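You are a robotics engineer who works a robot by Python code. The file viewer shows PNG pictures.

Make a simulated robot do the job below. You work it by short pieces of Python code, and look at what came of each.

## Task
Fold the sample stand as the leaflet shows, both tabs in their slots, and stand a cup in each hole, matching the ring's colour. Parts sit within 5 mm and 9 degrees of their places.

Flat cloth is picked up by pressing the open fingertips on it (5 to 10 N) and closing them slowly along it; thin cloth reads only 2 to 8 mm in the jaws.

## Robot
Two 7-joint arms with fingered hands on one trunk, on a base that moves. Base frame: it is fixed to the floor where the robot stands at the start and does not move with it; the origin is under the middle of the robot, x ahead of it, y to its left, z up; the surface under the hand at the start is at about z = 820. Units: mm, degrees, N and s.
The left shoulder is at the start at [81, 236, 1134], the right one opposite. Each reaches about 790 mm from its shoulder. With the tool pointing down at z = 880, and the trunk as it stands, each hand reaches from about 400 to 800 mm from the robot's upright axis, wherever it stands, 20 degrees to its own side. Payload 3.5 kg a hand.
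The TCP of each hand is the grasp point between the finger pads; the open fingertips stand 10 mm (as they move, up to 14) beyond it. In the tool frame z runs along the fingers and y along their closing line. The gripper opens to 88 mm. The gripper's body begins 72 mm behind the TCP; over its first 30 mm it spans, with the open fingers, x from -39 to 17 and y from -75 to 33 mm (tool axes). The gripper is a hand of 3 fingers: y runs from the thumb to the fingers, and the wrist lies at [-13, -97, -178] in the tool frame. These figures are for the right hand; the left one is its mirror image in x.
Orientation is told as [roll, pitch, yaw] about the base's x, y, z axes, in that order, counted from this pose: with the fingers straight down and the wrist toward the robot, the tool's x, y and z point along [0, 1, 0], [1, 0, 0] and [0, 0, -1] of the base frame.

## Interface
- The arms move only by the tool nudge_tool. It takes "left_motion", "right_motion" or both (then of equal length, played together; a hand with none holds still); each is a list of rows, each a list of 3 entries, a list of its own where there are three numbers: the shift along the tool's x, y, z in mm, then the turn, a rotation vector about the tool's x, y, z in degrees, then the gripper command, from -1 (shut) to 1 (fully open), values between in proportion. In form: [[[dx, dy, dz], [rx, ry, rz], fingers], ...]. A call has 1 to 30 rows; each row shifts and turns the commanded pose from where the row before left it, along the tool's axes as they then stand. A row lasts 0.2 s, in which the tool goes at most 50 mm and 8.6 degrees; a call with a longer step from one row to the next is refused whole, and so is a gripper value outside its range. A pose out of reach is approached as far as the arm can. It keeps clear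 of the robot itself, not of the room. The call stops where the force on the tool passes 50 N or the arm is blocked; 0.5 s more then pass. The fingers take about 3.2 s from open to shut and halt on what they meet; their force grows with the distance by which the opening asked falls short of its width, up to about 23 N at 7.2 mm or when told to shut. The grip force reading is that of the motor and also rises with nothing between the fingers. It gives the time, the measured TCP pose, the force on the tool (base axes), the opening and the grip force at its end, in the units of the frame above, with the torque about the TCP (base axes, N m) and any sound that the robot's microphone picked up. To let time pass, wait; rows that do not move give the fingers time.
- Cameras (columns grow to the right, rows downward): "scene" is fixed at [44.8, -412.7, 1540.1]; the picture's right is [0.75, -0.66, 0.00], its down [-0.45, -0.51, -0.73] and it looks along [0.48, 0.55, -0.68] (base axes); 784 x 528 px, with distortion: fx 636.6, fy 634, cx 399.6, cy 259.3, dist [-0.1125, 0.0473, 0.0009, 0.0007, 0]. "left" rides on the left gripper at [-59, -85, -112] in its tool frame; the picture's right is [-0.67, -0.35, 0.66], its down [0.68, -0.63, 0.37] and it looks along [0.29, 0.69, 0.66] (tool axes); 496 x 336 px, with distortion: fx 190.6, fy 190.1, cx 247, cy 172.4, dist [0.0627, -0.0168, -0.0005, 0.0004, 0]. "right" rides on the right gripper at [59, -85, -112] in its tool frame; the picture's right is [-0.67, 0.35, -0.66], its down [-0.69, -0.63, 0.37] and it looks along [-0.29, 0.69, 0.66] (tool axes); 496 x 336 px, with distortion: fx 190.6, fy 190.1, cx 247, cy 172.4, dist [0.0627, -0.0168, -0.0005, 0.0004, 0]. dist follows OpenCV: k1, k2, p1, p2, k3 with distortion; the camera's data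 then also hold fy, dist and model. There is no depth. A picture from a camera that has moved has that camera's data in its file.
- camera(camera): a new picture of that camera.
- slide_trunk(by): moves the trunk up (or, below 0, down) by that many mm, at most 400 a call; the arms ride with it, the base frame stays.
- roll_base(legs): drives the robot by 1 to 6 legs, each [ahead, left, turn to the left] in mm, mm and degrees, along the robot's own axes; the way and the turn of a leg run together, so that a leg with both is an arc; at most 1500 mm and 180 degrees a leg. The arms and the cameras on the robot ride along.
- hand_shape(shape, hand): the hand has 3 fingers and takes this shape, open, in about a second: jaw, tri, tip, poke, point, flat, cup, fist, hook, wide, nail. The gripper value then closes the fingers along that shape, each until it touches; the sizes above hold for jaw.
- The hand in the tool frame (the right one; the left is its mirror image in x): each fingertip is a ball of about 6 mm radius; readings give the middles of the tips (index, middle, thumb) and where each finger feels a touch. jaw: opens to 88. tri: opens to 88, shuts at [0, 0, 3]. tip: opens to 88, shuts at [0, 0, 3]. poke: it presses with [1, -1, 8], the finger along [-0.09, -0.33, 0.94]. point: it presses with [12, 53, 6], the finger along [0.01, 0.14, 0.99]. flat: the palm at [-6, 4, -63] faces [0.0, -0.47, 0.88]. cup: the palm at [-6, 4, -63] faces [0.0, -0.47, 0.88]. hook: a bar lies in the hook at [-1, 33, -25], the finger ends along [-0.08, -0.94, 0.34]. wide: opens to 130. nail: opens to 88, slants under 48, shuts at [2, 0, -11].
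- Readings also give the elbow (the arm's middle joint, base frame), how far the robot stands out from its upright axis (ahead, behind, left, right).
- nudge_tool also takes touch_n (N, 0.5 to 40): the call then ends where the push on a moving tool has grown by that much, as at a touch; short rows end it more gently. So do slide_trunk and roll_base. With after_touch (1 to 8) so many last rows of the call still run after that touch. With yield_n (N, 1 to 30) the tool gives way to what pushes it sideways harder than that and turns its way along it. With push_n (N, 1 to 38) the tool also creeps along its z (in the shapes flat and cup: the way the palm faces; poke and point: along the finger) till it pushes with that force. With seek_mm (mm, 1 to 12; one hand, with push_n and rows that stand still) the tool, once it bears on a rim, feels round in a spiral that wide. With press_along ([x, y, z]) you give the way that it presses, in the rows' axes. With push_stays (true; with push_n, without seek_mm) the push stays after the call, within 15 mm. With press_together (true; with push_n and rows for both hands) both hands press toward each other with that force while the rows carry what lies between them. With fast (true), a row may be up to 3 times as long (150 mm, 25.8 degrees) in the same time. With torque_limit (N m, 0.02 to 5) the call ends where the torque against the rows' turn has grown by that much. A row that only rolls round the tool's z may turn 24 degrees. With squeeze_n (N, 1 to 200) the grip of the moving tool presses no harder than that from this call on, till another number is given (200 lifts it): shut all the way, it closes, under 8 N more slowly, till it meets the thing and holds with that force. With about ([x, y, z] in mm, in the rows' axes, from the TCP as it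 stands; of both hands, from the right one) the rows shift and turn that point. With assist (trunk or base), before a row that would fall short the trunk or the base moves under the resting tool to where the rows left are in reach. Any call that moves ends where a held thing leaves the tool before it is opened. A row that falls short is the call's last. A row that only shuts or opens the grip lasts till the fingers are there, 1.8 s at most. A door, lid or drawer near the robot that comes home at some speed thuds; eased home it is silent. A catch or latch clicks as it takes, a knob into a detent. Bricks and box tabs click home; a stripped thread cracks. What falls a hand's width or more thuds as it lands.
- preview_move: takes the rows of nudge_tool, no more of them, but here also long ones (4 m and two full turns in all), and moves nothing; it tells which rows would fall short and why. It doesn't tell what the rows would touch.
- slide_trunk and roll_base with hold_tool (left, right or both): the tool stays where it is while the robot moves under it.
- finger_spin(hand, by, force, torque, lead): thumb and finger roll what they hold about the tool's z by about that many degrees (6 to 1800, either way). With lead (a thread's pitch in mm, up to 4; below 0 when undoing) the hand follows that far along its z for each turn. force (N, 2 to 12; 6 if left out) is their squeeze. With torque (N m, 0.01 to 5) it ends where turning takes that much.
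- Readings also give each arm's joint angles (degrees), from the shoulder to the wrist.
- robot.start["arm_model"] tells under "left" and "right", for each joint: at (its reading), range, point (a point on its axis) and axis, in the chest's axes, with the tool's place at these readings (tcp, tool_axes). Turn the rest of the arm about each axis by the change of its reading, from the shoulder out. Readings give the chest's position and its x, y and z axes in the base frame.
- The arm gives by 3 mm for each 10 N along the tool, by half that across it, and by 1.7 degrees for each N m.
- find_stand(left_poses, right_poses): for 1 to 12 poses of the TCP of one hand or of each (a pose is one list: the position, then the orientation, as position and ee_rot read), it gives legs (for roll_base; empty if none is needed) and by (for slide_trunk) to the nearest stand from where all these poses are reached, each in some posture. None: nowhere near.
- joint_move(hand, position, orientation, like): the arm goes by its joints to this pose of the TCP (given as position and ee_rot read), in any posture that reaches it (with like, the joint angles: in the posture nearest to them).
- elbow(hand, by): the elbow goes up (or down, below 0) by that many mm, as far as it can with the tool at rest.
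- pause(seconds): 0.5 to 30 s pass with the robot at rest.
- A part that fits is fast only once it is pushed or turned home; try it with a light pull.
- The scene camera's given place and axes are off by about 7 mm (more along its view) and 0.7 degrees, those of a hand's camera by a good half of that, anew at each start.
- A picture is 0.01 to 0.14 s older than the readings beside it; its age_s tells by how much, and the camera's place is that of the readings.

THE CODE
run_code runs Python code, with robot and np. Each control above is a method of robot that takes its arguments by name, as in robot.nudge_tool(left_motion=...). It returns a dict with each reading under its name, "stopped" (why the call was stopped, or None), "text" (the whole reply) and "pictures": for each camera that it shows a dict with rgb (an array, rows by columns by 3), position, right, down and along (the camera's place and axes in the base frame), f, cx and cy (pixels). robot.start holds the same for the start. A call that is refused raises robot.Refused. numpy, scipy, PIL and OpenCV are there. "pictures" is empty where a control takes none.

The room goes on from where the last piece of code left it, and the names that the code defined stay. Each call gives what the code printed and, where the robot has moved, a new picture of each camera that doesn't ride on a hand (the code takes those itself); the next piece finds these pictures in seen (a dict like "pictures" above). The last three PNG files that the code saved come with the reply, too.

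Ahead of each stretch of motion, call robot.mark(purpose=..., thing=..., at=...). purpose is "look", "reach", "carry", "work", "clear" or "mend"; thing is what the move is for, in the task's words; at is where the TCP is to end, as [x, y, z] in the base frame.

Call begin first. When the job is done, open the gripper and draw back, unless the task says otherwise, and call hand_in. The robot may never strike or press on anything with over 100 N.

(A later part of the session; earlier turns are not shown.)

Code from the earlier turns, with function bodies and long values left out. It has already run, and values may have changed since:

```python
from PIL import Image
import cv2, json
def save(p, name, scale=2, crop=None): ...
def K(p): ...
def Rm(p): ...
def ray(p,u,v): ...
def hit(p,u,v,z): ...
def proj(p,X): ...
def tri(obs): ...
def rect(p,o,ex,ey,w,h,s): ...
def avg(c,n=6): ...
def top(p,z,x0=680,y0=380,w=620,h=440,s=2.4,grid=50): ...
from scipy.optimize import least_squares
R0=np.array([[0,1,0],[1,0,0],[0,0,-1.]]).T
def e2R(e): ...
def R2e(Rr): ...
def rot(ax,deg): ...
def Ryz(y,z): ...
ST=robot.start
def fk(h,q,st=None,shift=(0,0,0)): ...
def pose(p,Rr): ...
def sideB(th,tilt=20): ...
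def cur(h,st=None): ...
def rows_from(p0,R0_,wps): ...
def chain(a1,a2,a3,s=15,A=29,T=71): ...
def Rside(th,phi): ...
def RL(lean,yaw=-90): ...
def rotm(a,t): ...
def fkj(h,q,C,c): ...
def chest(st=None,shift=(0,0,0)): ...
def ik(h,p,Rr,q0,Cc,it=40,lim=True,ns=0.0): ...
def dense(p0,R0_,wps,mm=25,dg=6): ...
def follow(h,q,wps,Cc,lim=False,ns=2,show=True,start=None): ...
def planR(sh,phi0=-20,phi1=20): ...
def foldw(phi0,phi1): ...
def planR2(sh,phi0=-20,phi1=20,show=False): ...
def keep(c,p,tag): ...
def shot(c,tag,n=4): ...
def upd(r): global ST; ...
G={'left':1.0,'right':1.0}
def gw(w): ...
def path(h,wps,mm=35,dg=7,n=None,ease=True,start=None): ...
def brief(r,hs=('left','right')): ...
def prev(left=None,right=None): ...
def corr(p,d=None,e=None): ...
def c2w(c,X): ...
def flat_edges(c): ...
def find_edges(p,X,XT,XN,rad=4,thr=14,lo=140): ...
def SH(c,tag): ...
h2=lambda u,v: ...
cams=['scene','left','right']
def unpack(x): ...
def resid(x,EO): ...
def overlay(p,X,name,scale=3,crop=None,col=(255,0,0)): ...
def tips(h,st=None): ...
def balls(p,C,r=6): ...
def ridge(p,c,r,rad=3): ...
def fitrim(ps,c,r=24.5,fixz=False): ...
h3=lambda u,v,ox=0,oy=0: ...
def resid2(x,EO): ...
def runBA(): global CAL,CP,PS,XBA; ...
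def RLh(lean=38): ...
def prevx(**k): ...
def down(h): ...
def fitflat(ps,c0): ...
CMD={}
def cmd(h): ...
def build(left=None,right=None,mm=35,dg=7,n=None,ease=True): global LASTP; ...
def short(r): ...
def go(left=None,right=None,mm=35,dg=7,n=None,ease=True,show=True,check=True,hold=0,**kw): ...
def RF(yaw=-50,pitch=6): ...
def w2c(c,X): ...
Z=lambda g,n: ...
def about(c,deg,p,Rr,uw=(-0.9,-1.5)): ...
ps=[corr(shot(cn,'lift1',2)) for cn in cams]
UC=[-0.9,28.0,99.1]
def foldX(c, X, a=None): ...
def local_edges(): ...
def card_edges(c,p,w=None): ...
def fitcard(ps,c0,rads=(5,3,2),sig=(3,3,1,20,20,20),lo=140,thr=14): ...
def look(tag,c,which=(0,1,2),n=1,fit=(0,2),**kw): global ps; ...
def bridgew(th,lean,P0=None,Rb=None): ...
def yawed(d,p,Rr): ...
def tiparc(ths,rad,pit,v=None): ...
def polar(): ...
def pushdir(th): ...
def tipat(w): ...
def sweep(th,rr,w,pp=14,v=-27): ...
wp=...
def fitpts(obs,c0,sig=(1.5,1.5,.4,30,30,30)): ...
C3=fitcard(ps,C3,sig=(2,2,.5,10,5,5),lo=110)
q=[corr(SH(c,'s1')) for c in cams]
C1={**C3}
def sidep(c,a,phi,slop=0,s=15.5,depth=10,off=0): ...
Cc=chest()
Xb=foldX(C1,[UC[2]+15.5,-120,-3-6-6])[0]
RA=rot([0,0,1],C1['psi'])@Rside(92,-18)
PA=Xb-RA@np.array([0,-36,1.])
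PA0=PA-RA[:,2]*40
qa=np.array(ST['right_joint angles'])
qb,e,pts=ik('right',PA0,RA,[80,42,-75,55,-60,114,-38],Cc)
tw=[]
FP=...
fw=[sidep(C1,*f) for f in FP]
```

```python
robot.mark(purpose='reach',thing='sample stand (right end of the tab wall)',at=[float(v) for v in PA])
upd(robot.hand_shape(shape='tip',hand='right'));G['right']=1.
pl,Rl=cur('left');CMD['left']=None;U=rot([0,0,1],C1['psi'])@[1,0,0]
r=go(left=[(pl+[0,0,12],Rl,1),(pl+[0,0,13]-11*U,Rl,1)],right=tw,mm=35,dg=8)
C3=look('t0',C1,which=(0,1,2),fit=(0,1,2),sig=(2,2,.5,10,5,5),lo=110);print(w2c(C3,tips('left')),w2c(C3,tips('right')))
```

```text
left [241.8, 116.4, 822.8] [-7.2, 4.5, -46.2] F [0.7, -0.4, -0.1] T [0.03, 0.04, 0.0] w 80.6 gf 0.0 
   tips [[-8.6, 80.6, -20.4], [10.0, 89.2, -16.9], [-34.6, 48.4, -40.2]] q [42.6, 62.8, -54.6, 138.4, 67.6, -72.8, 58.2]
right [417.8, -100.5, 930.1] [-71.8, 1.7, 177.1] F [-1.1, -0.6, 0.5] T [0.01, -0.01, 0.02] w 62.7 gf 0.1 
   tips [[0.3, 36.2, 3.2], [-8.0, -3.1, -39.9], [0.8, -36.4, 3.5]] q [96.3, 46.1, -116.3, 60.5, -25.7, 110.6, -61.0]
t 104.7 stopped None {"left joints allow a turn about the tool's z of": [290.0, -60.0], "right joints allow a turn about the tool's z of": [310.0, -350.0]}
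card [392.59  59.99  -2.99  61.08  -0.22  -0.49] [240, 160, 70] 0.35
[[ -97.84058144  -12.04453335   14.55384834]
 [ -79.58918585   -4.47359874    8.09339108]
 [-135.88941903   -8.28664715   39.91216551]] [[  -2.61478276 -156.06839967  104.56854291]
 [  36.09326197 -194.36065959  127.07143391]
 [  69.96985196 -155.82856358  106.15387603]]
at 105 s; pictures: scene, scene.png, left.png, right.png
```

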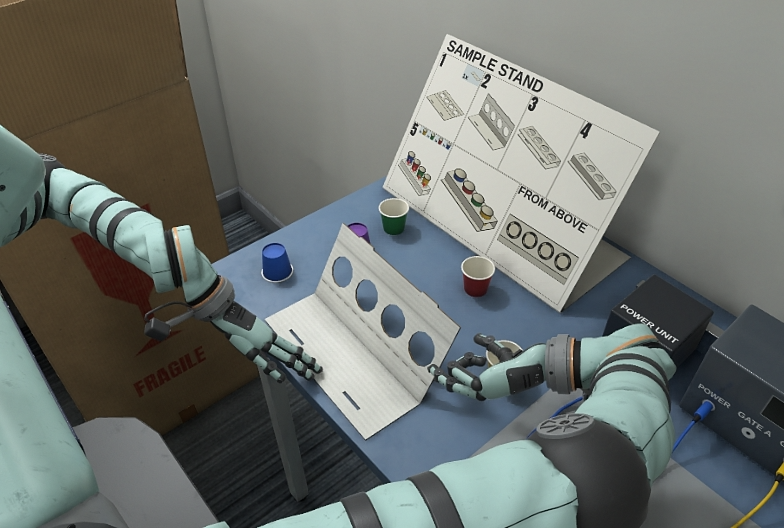

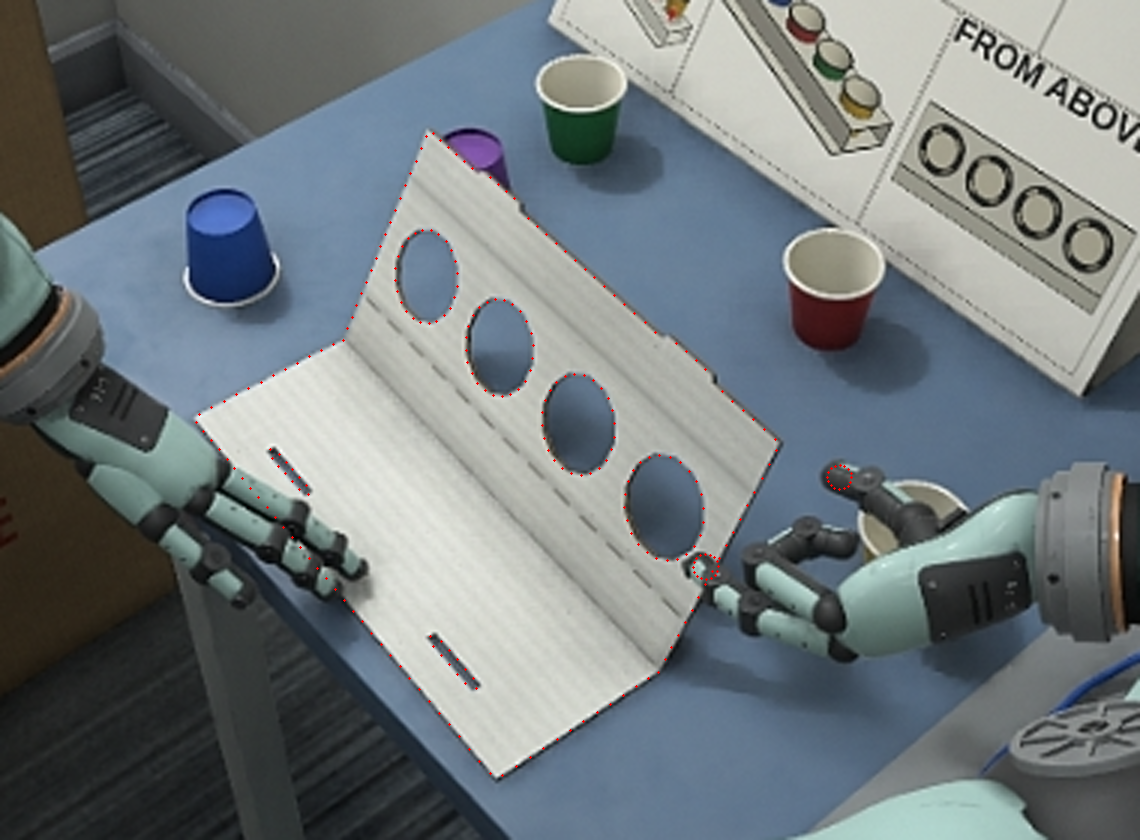

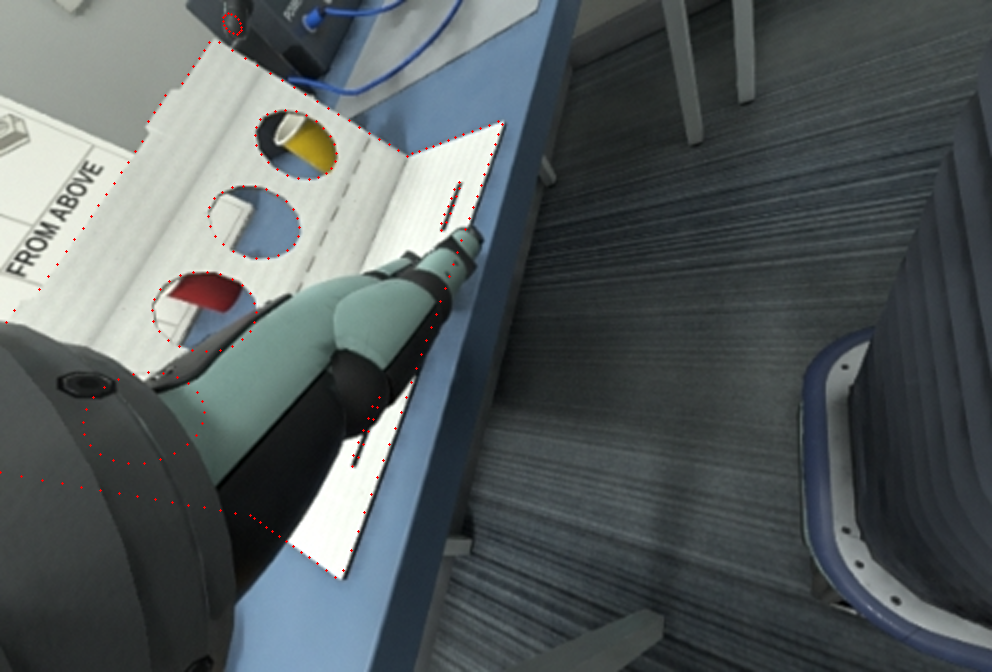

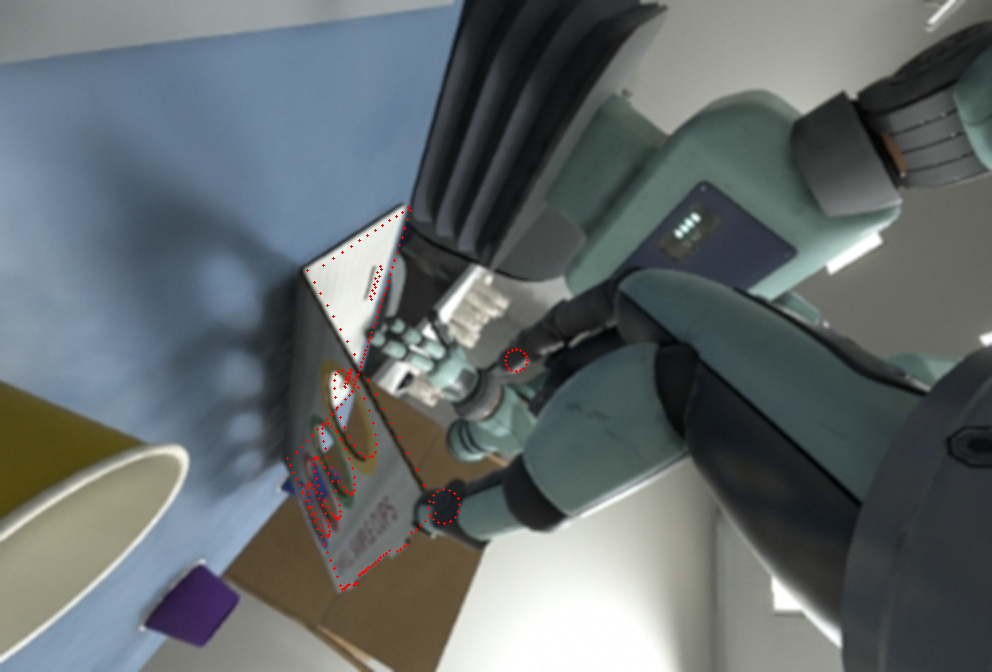

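```python
C1={**C3}
pl,Rl=cmd('left');U=rot([0,0,1],C1['psi'])@[1,0,0]
Xb=foldX(C1,[UC[2]+15.5,-119.5,-3-6-6])[0];RA=cmd('right')[1]
PA=Xb-RA@np.array(ST['right_fingertips'][2])
r=go(left=[(pl-7.5*U,Rl),(pl-7.5*U+[0,0,-3],Rl)],right=[(PA,RA)],mm=10)
robot.mark(purpose='work',thing='sample stand (hold the base down)',at=ST['left_position'])
r=upd(robot.nudge_tool(left_motion=Z(1,4),push_n=10,press_along=down('left'),push_stays=True));brief(r,['left']);CMD['left']=None
C3=look('t1',C1,which=(0,),fit=(0,),sig=(2,2,.5,10,5,5),lo=110);print(w2c(C3,tips('left')),w2c(C3,tips('right')))
def inB(c,X):
    o=foldX(c,[UC[2]+1e-3,0,-1.5])[0];A=foldX(c,np.array([UC[2]+1e-3,0,-1.5])+np.eye(3))-o;return (np.atleast_2d(X)-o)@A.T
print(inB(C3,tips('right')))
```

```text
left [234.8, 117.1, 821.5] [-7.2, 4.5, -46.2] F [0.3, 0.9, 0.3] T [0.0, -0.03, -0.03] w 80.6 gf 0.1 
   tips [[-8.6, 80.6, -20.4], [10.0, 89.2, -16.9], [-34.6, 48.4, -40.2]] q [41.4, 63.1, -54.8, 139.7, 66.1, -73.0, 59.0]
right [415.0, -62.8, 917.3] [-71.8, 1.7, 177.1] F [0.3, -0.6, -0.8] T [0.0, 0.0, -0.01] w 62.7 gf 0.1 
   tips [[0.3, 36.2, 3.2], [-8.0, -3.1, -39.9], [0.8, -36.4, 3.5]] q [95.6, 42.4, -114.6, 61.0, -22.5, 104.4, -57.1]
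t 106.2 stopped None {'left_touch': [None, [10.0, 89.3, -10.9], None], "left joints allow a turn about the tool's z of": [290.0, -60.0], "right joints allow a turn about the tool's z of": [310.0, -350.0]}
left [233.8, 117.6, 813.8] [-7.0, 3.6, -46.1] F [-0.4, -0.4, 5.1] T [-0.27, -0.36, -0.05] w 80.6 gf 0.0 
   tips [[-8.6, 80.6, -20.4], [9.4, 92.0, -19.6], [-34.6, 48.4, -40.2]] q [39.9, 62.7, -54.9, 139.1, 63.8, -71.6, 58.1]
t 107.5 stopped None {'left_mean force': [-0.53, 0.79, 3.12], 'left_still pressing with': 10, 'left_touch': [None, [9.0, 91.9, -16.0], None], 'right_mean force': [-0.13, -0.07, -0.2], "left joints allow a turn about the tool's z of": [290.0, -60.0]}
card [394.85  58.88  -2.74  60.54   0.78   0.33] [230] 0.1
[[-108.36552499   -9.58299321    6.8194381 ]
 [ -88.0300696    -4.34877911    3.12183659]
 [-146.74962907   -5.50773679   31.6172775 ]] [[ -10.39325062 -117.63878324   91.76854291]
 [  28.14598376 -156.10093749  114.27143391]
 [  62.19173686 -117.71822695   93.35387603]]
[[ -22.41651909 -117.63878324   53.61280832]
 [  15.68649147 -156.10093749   30.37892623]
 [  13.44188168 -117.71822695   -9.51617697]]
at 107 s; pictures: scene, scene.png
```

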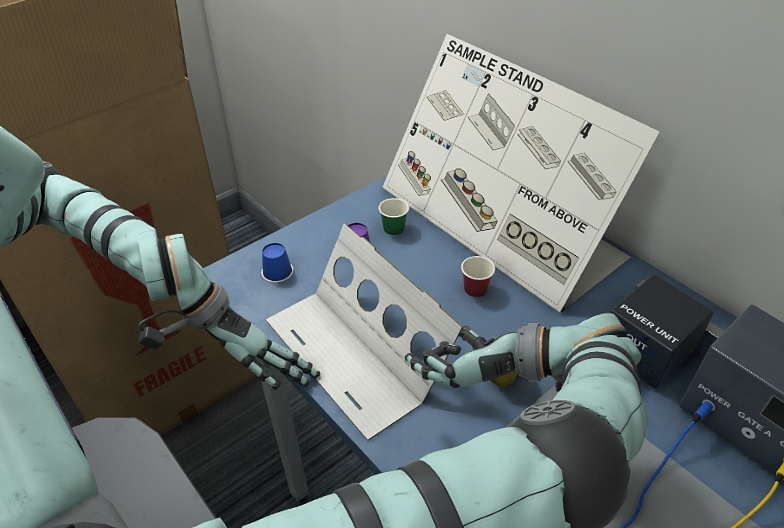

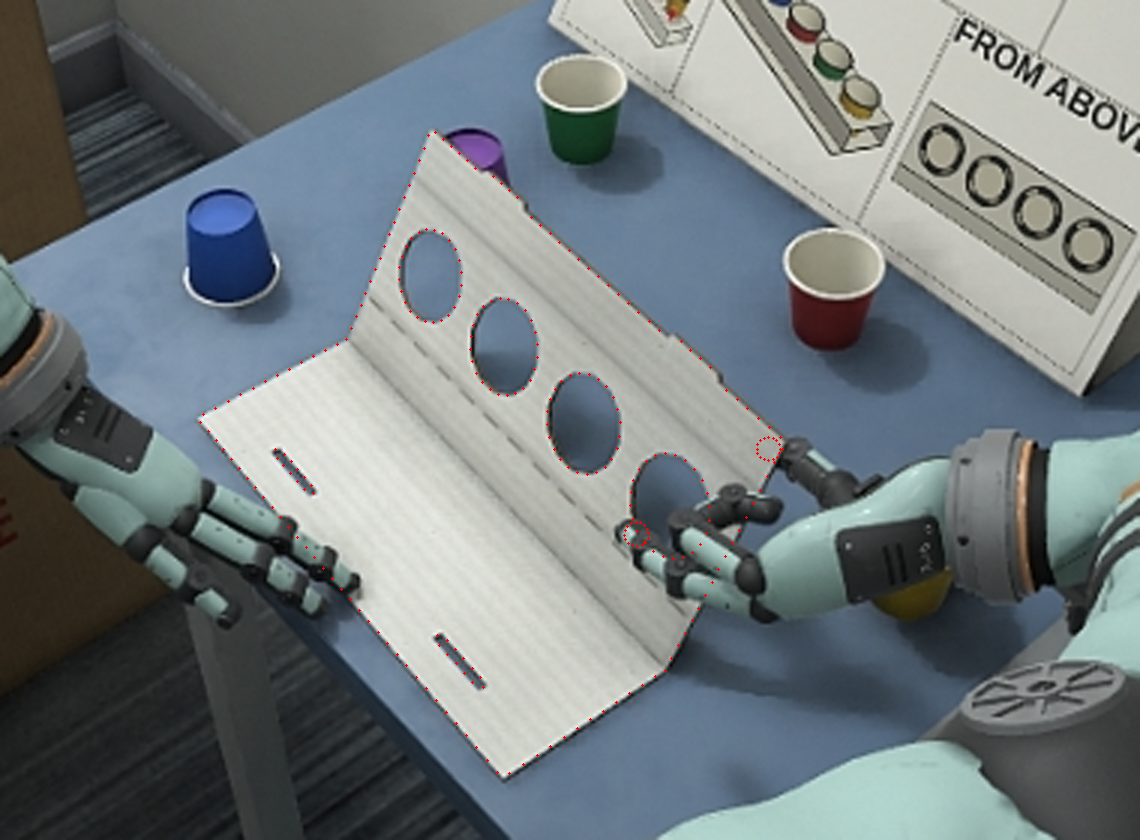

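```python
C1={**C3}
def run(h,wp,check=True,**kw):
    rows=rows_from(*cmd(h),wp)
    if check:
        t=robot.preview_move(**{h+'_motion':rows})['text']
        if 'every row' not in t: raise RuntimeError(t)
    r=upd(robot.nudge_tool(**{h+'_motion':rows},**kw));G[h]=wp[-1][2]
    CMD[h]=None if (short(r) or 'push_n' in kw or 'yield_n' in kw) else (wp[-1][0],wp[-1][1]);brief(r,[h]);return r
pc,Rr=cmd('right')
wp=[(pc-Rr[:,1]*21*s+np.array([0,-1.5,1])*s,Rr,gw(62-42*s)) for s in np.linspace(0,1,9)[1:]]
G0=G['right'];G['right']=gw(20)
k=[(*sidep(C1,(70,7,1),-14,slop=18,off=-8,depth=10.5),gw(20)),(*sidep(C1,(83,16,3),-6,depth=10.5),gw(20))]
wp+=path('right',k,mm=9,dg=4,start=wp[-1][:2]);G['right']=G0
for w_ in wp[::2]: print(inB(C1,w_[0]+w_[1]@[0,-(w_[2]+1)*22-5.2,3.5]).round(1),end=' ')
wp+=[(wp[-1][0],wp[-1][1],-1)]*2
robot.mark(purpose='work',thing='sample stand (first fold upright, pinch the tab wall)',at=[float(v) for v in wp[-1][0]])
r=run('right',wp,squeeze_n=20)
C3=look('t2',{**C1,'a':(83,16,3)},which=(0,1,2),fit=(0,1),sig=(2,2,.5,5,5,5),lo=90);print(w2c(C3,tips('left')));print(inB(C3,tips('right')))
```

```text
[[  14.5 -118.7  -11. ]] [[  14.7 -119.1  -10.9]] [[  15.  -119.5  -10.8]] [[  15.2 -119.9  -10.7]] [[  15.4 -119.9   -6.6]] [[  15.7 -119.4    9.8]] [[  14.7 -119.    26. ]] [[   9.2 -119.    41.4]] [[   5.1 -119.    53. ]] right [374.4, -61.2, 936.8] [-83.6, 11.8, 177.3] F [0.3, 0.4, -0.4] T [0.02, 0.02, -0.01] w 0.0 gf 20.3 
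   tips [[1.6, 2.1, 2.8], [-7.7, -2.0, -43.8], [0.2, -7.9, 1.7]] q [94.8, 51.9, -110.8, 78.6, -18.3, 92.3, -67.2]
t 112.9 stopped None {'left_mean force': [1.7, -1.79, 10.58], 'left_still pressing with': 10, 'left_touch': [None, [9.3, 88.7, -12.7], None], 'right_mean force': [-0.07, 0.8, 0.39], 'right_touch': [[1.7, -1.6, 3.2], None, [-0.2, -3.9, 2.6]], "right joints allow a turn about the tool's z of": [250.0, -330.0]}
card [394.21  58.92  -2.71  91.02   6.33  -3.65] [187, 108] 0.29
[[-105.41057217  -10.93913993    9.93361684]
 [ -88.61938219   -4.72805355    3.29295838]
 [-144.12486845   -6.51181054   34.15100766]]
[[  13.73521813 -118.3197597     4.39083181]
 [  28.60490038 -163.59252259    2.35871724]
 [  16.64281249 -119.25541371   -5.29629607]]
at 113 s; pictures: scene, scene.png, left.png, right.png
```

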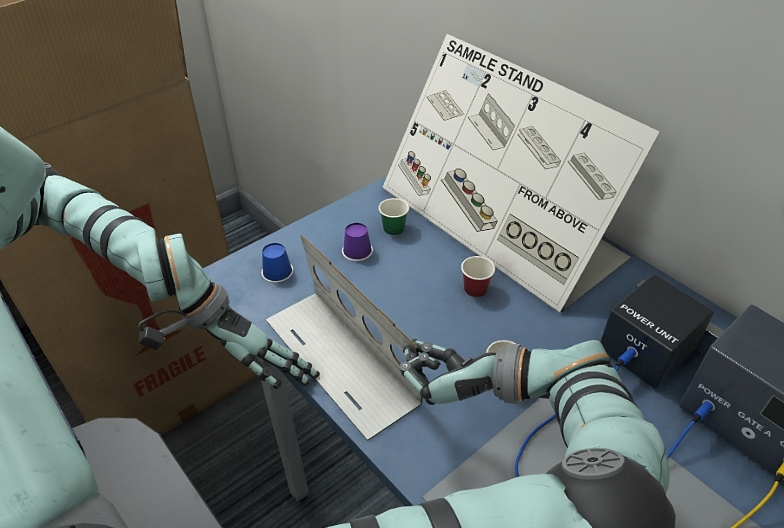

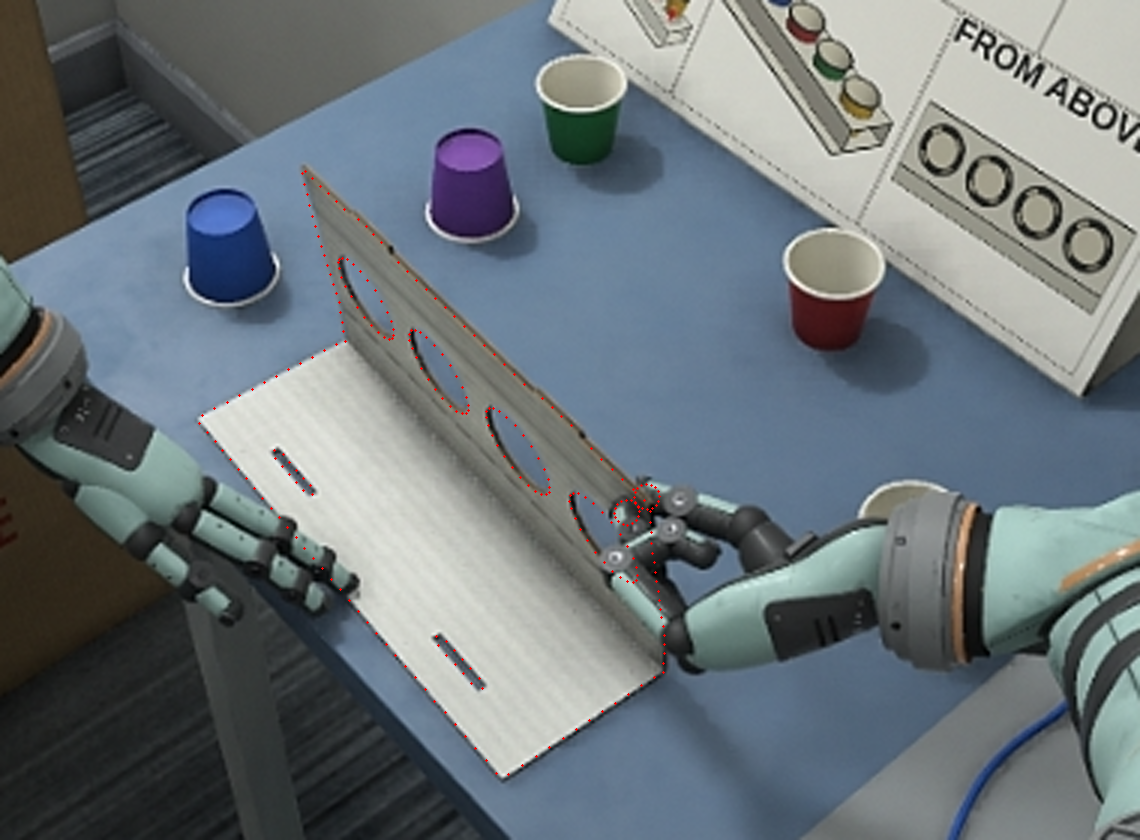

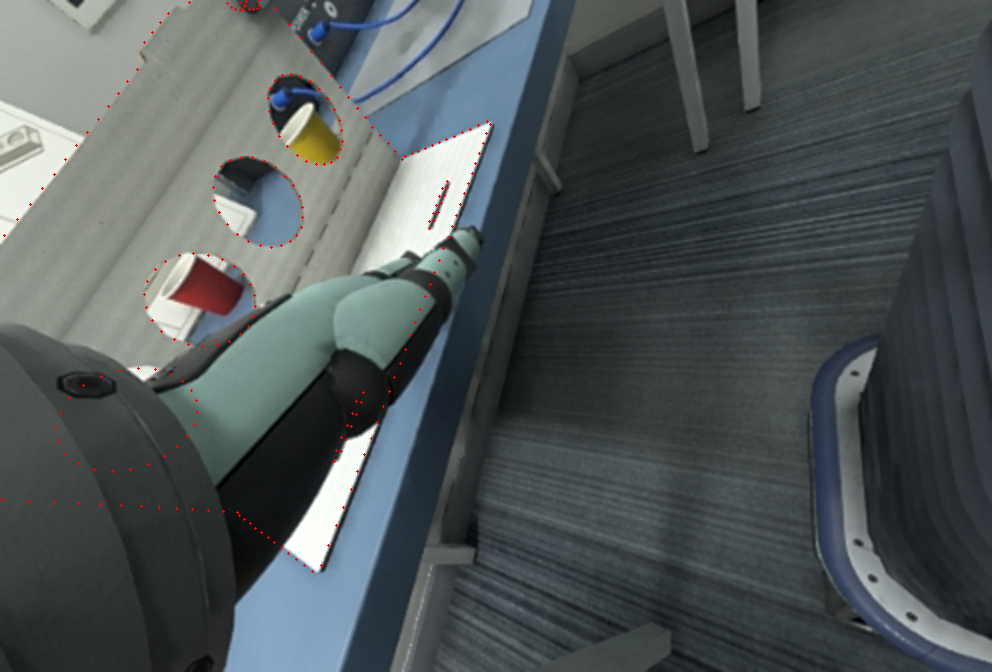

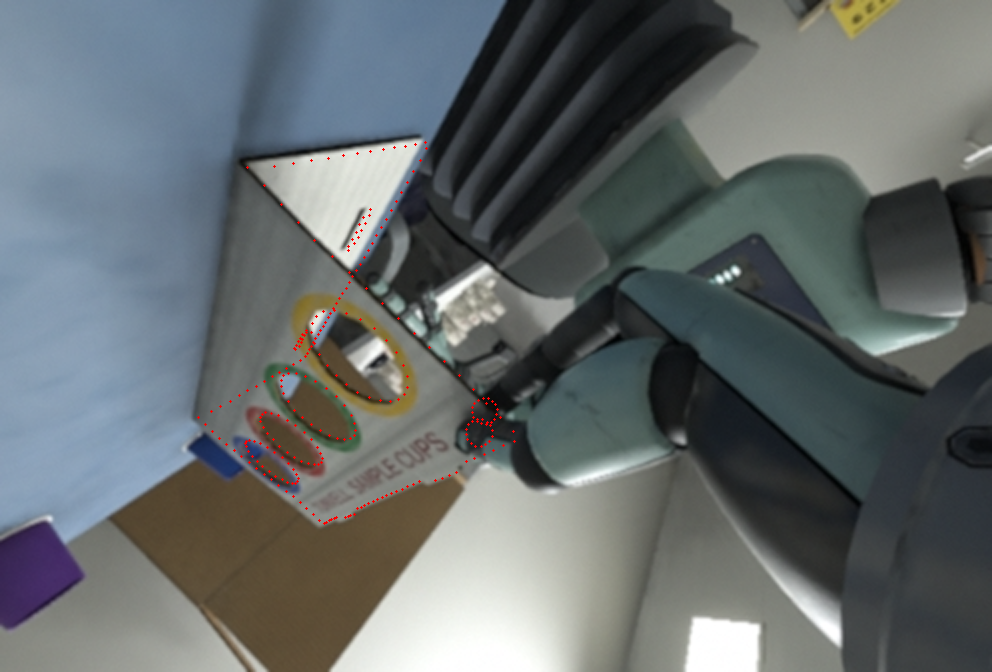

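```python
C1={**C3}
def pinch():
    t=np.array(ST['right_fingertips']);return (t[0]*.55+t[2]*.45)
GS=dict(s=15.2,depth=11.2)
def sidep(c,a,phi,slop=0,d=(0,0,0)):
    Rr=rot([0,0,1],c['psi'])@Rside(sum(a)+slop,phi)
    X=foldX(c,[UC[2]+GS['s'],-130+GS['depth'],-1.5],a)[0]+rot([0,0,1],c['psi'])@np.array(d,float)
    return X-Rr@pinch(),Rr
FP=[((92,14,8),-4,8),((92,30,18),0,12),((91,45,28),3,14),((90,56,40),6,15)]
fw=[sidep(C1,*f) for f in FP]
robot.mark(purpose='work',thing='sample stand (second fold)',at=[float(v) for v in fw[-1][0]])
r=go(right=fw,mm=8,dg=6,hold=2)
C3=look('t3',{**C1,'a':(90,56,40)},which=(0,1,2),fit=None)
```

```text
right [310.1, -57.1, 889.0] [83.1, 69.3, -3.5] F [-0.5, -1.7, -0.9] T [0.05, 0.12, -0.05] w 0.0 gf 20.2 
   tips [[1.3, 1.8, 2.9], [-8.1, -1.5, -48.8], [4.1, -7.5, 2.2]] q [91.1, 69.0, -112.0, 124.0, -38.9, -0.4, -93.8]
t 117.4 stopped None {'left_mean force': [2.03, -0.18, 9.73], 'left_still pressing with': 10, 'left_touch': [None, [10.1, 89.4, -13.0], None], 'right_mean force': [-1.98, -0.9, 0.3], 'right_touch': [[3.8, 0.7, 2.8], None, [2.9, -6.3, 1.5]], "right joints allow a turn about the tool's z of": [350.0, -250.0]}
at 117 s; pictures: scene, scene.png, left.png, right.png
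```

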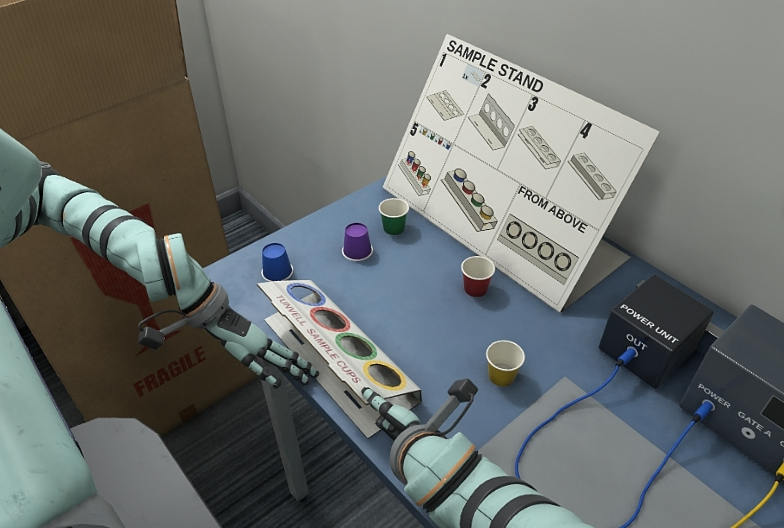

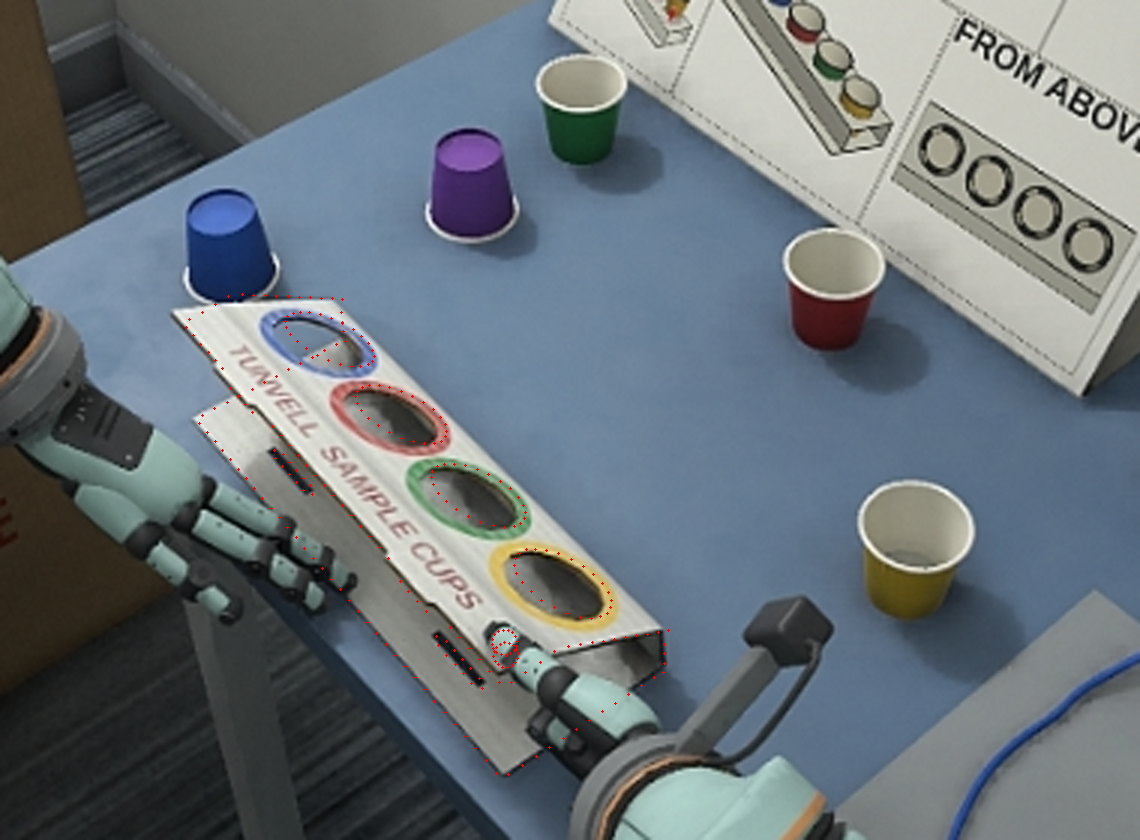

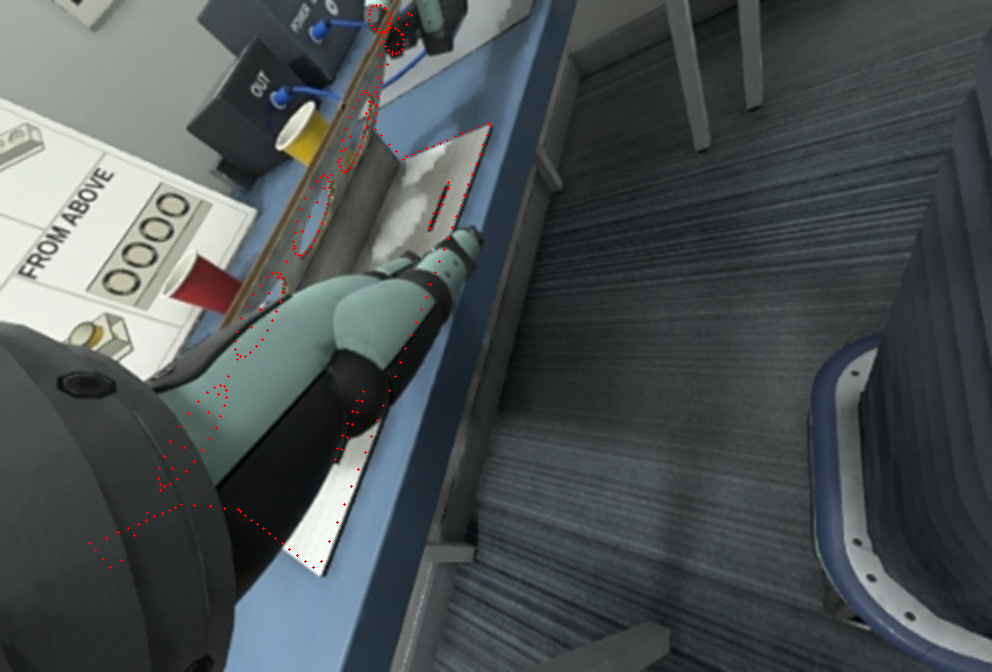

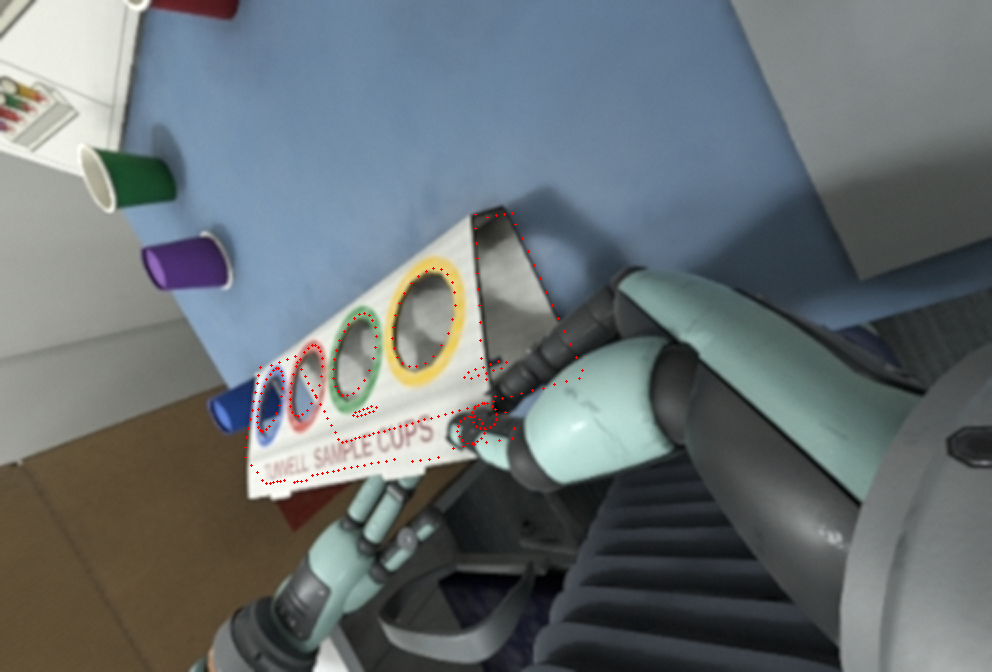

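```python
sc=lambda u,v:h3(u,v,200,180)
K1R,K2R,K3R=[-0.9,-130,-1.5],[28,-130,-1.5],[99.1,-130,-1.5]
C3=fitpts([(ps[0],[126.7,130,-3],sc(172,310)),(ps[0],[28.01,130,-3],sc(336,298)),(ps[0],K2R,sc(661,631)),(ps[0],K1R,sc(661,667)),(ps[0],[-91.3,-130,0],sc(500,773)),(ps[0],[-91.3,130,0],sc(192,417)),(ps[0],[126.7,-130,-3],sc(497,673)),
 (ps[2],K2R,h2(474,215)),(ps[2],K1R,h2(503,208)),(ps[2],[126.7,130,-3],h2(249,498))],{**C1,'a':(90,56,35)})
C3=fitcard([ps[0],ps[2]],C3,rads=(2,1.5),sig=(1,1,.3,4,4,6))
def status(c):
    print('B-frame tips',inB(c,tips('right'))[[0,2]].round(1).tolist(),'L tip',w2c(c,tips('left'))[1].round(1))
    print('tab end',w2c(c,foldX(c,[129.7,0,-1.5])).round(1),'thetaB',round(sum(c['a']),1))
status(C3)
for i in (0,2): overlay(ps[i],card_edges(C3,ps[i])[0],cams[i]+'.png',5,(240,260,460,450) if i==0 else (100,80,330,270))
```

```text
pts [394.7  61.5  -2.3  94.7  55.1   6.3] [ 0.3 -0.4 -0.2  0.1  0.3 -0.1  1.1 -0.5  0.5  0.4  0.1 -0.3  0.6 -0.5  0.2  2.2  1.5  1.2  1.5 -1.6]
card [394.73  61.62  -2.06  97.21  50.35  13.37] [145, 175] 0.61
B-frame tips [[13.1, -118.7, 5.4], [16.9, -119.0, -3.6]] L tip [-89.7  -6.1   2.5]
tab end [[-93.4   0.   75.3]] thetaB 160.9
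at 117 s; pictures: scene.png, right.png
```

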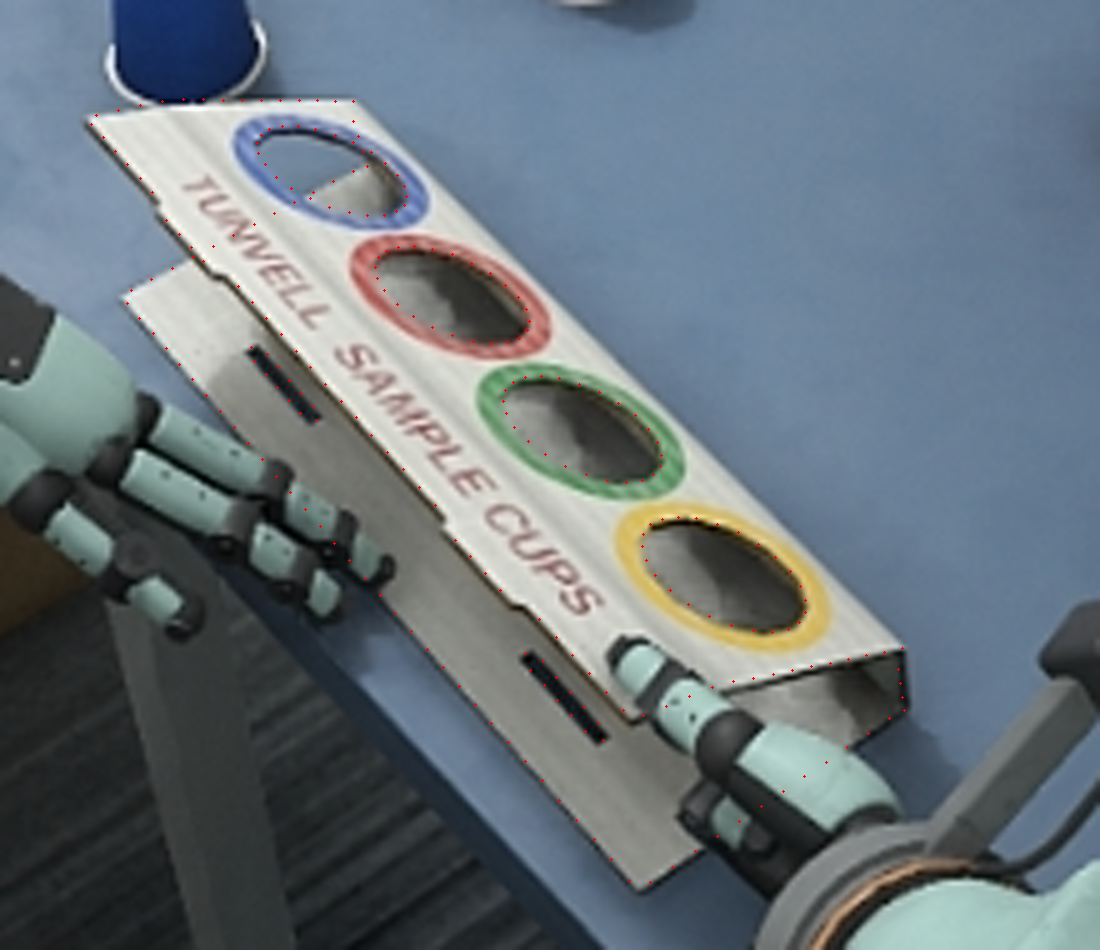

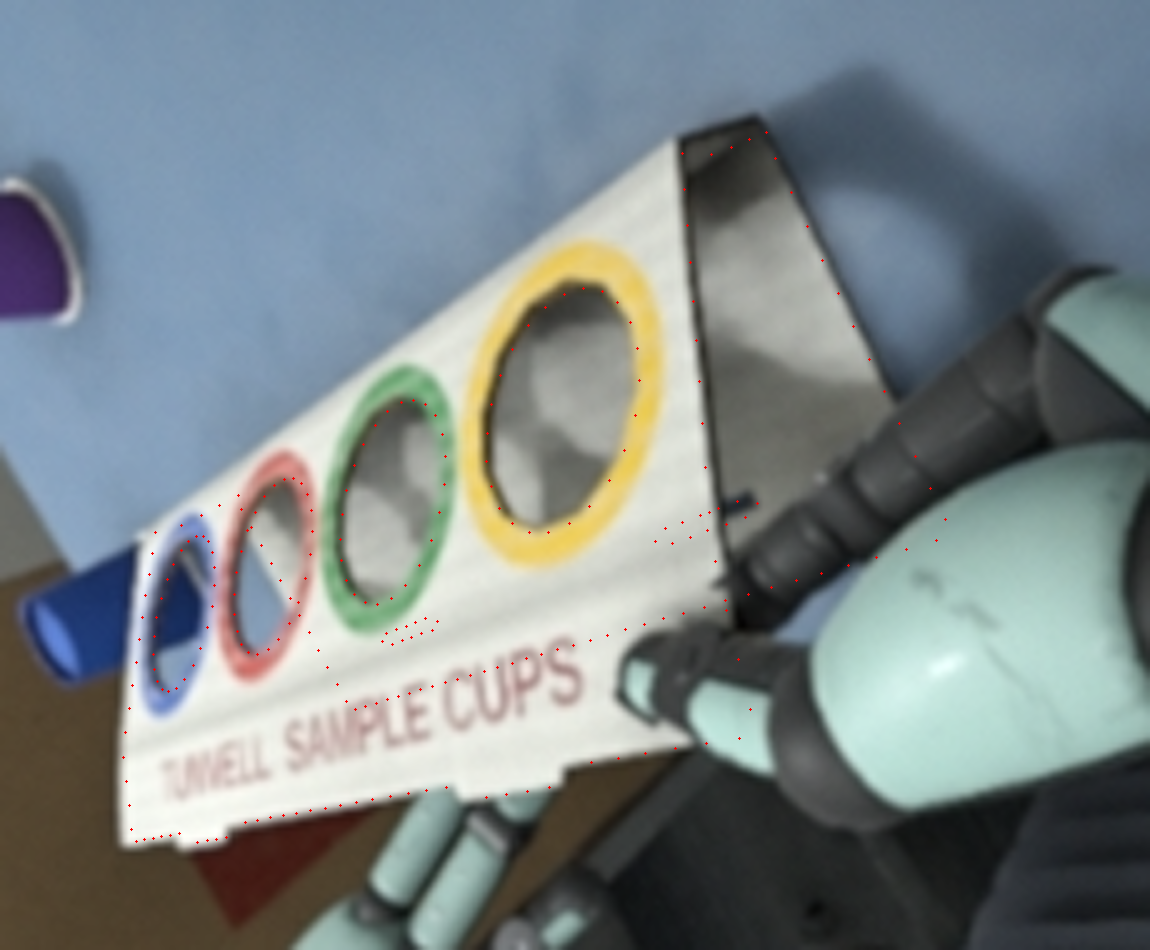

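```python
TT=[]
for i in range(3):
    r=upd(robot.pause(seconds=0.5));TT.append(r['right_force']+r['right_ft_torque']+r['left_force']+r['left_ft_torque'])
print(np.array(TT),np.mean(TT,0).round(3));brief(r,['right'])
_foldX=foldX
def foldX(c,X,a=None):
    Y=_foldX(c,X,a);b=c.get('b',0)
    if b:
        o=c2w(c,[-91.3,0,-3])[0];Y=(Y-o)@rotm(rot([0,0,1],c['psi'])@[0,-1,0],np.radians(b)).T+o
    return Y+[0,0,c.get('dz',0)]
def fitpts(obs,c0,sig=(3,3,1,30,30,30,3,.7)):
    x0=np.r_[c0['x0'],c0['y0'],c0['psi'],c0['a'],0,0].astype(float)
    mk=lambda x:{**c0,'x0':x[0],'y0':x[1],'psi':x[2],'a':tuple(x[3:6]),'b':x[6],'dz':x[7]}
    f=lambda x:np.concatenate([proj(p,foldX(mk(x),X))[0]-uv for p,X,uv in obs]+[(x-x0)/sig])
    s=least_squares(f,x0+1e-3,loss='soft_l1');print('pts',s.x.round(1),s.fun[:-8].round(1));return mk(s.x)
ps=[corr(shot(cn,'t3b',3)) for cn in cams]
def zoom(p,crop,scale,name,X=None):
    im=cv2.resize(np.ascontiguousarray(p['rgb'][crop[1]:crop[3],crop[0]:crop[2]]),None,fx=scale,fy=scale,interpolation=cv2.INTER_CUBIC)
    if X is not None:
        for u,v in proj(p,X): cv2.circle(im,(int(round((u-crop[0]+.5)*scale-.5)),int(round((v-crop[1]+.5)*scale-.5))),1,(255,0,0),-1)
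    Image.fromarray(im).save(name);return lambda u,v:((u+.5)/scale-.5+crop[0],(v+.5)/scale-.5+crop[1])
z0=zoom(ps[0],(240,260,460,450),6,'scene.png');z1=zoom(ps[1],(100,0,270,170),6,'left.png');z2=zoom(ps[2],(100,80,330,270),6,'right.png')
```

```text
[[-0.8  -0.6  -0.1   0.05  0.13 -0.01  2.    0.5  10.4  -0.61 -0.74  0.14]
 [-2.4  -0.6   0.8   0.02  0.11 -0.05  1.3   0.2   9.6  -0.55 -0.71  0.13]
 [-2.1  -0.8   0.7   0.05  0.16 -0.08  1.3   0.   10.4  -0.56 -0.72  0.12]] [-1.767 -0.667  0.467  0.04   0.133 -0.047  1.533  0.233 10.133 -0.573 -0.723  0.13 ]
right [310.2, -57.1, 888.9] [83.2, 69.5, -3.5] F [-2.1, -0.8, 0.7] T [0.05, 0.16, -0.08] w 0.0 gf 20.2 
   tips [[1.3, 2.7, 2.6], [-8.1, -1.5, -48.8], [3.2, -8.0, 2.3]] q [91.2, 69.0, -112.1, 124.0, -38.8, -0.4, -93.7]
t 118.9 stopped None {'left_mean force': [1.33, -0.09, 9.93], 'left_still pressing with': 10, 'left_touch': [None, [10.7, 89.1, -13.2], None], 'right_mean force': [-1.84, -1.13, 0.14], 'right_touch': [[3.0, 1.4, 2.8], None, [0.1, -5.7, 1.2]]}
at 119 s; pictures: scene, scene.png, left.png, right.png
```

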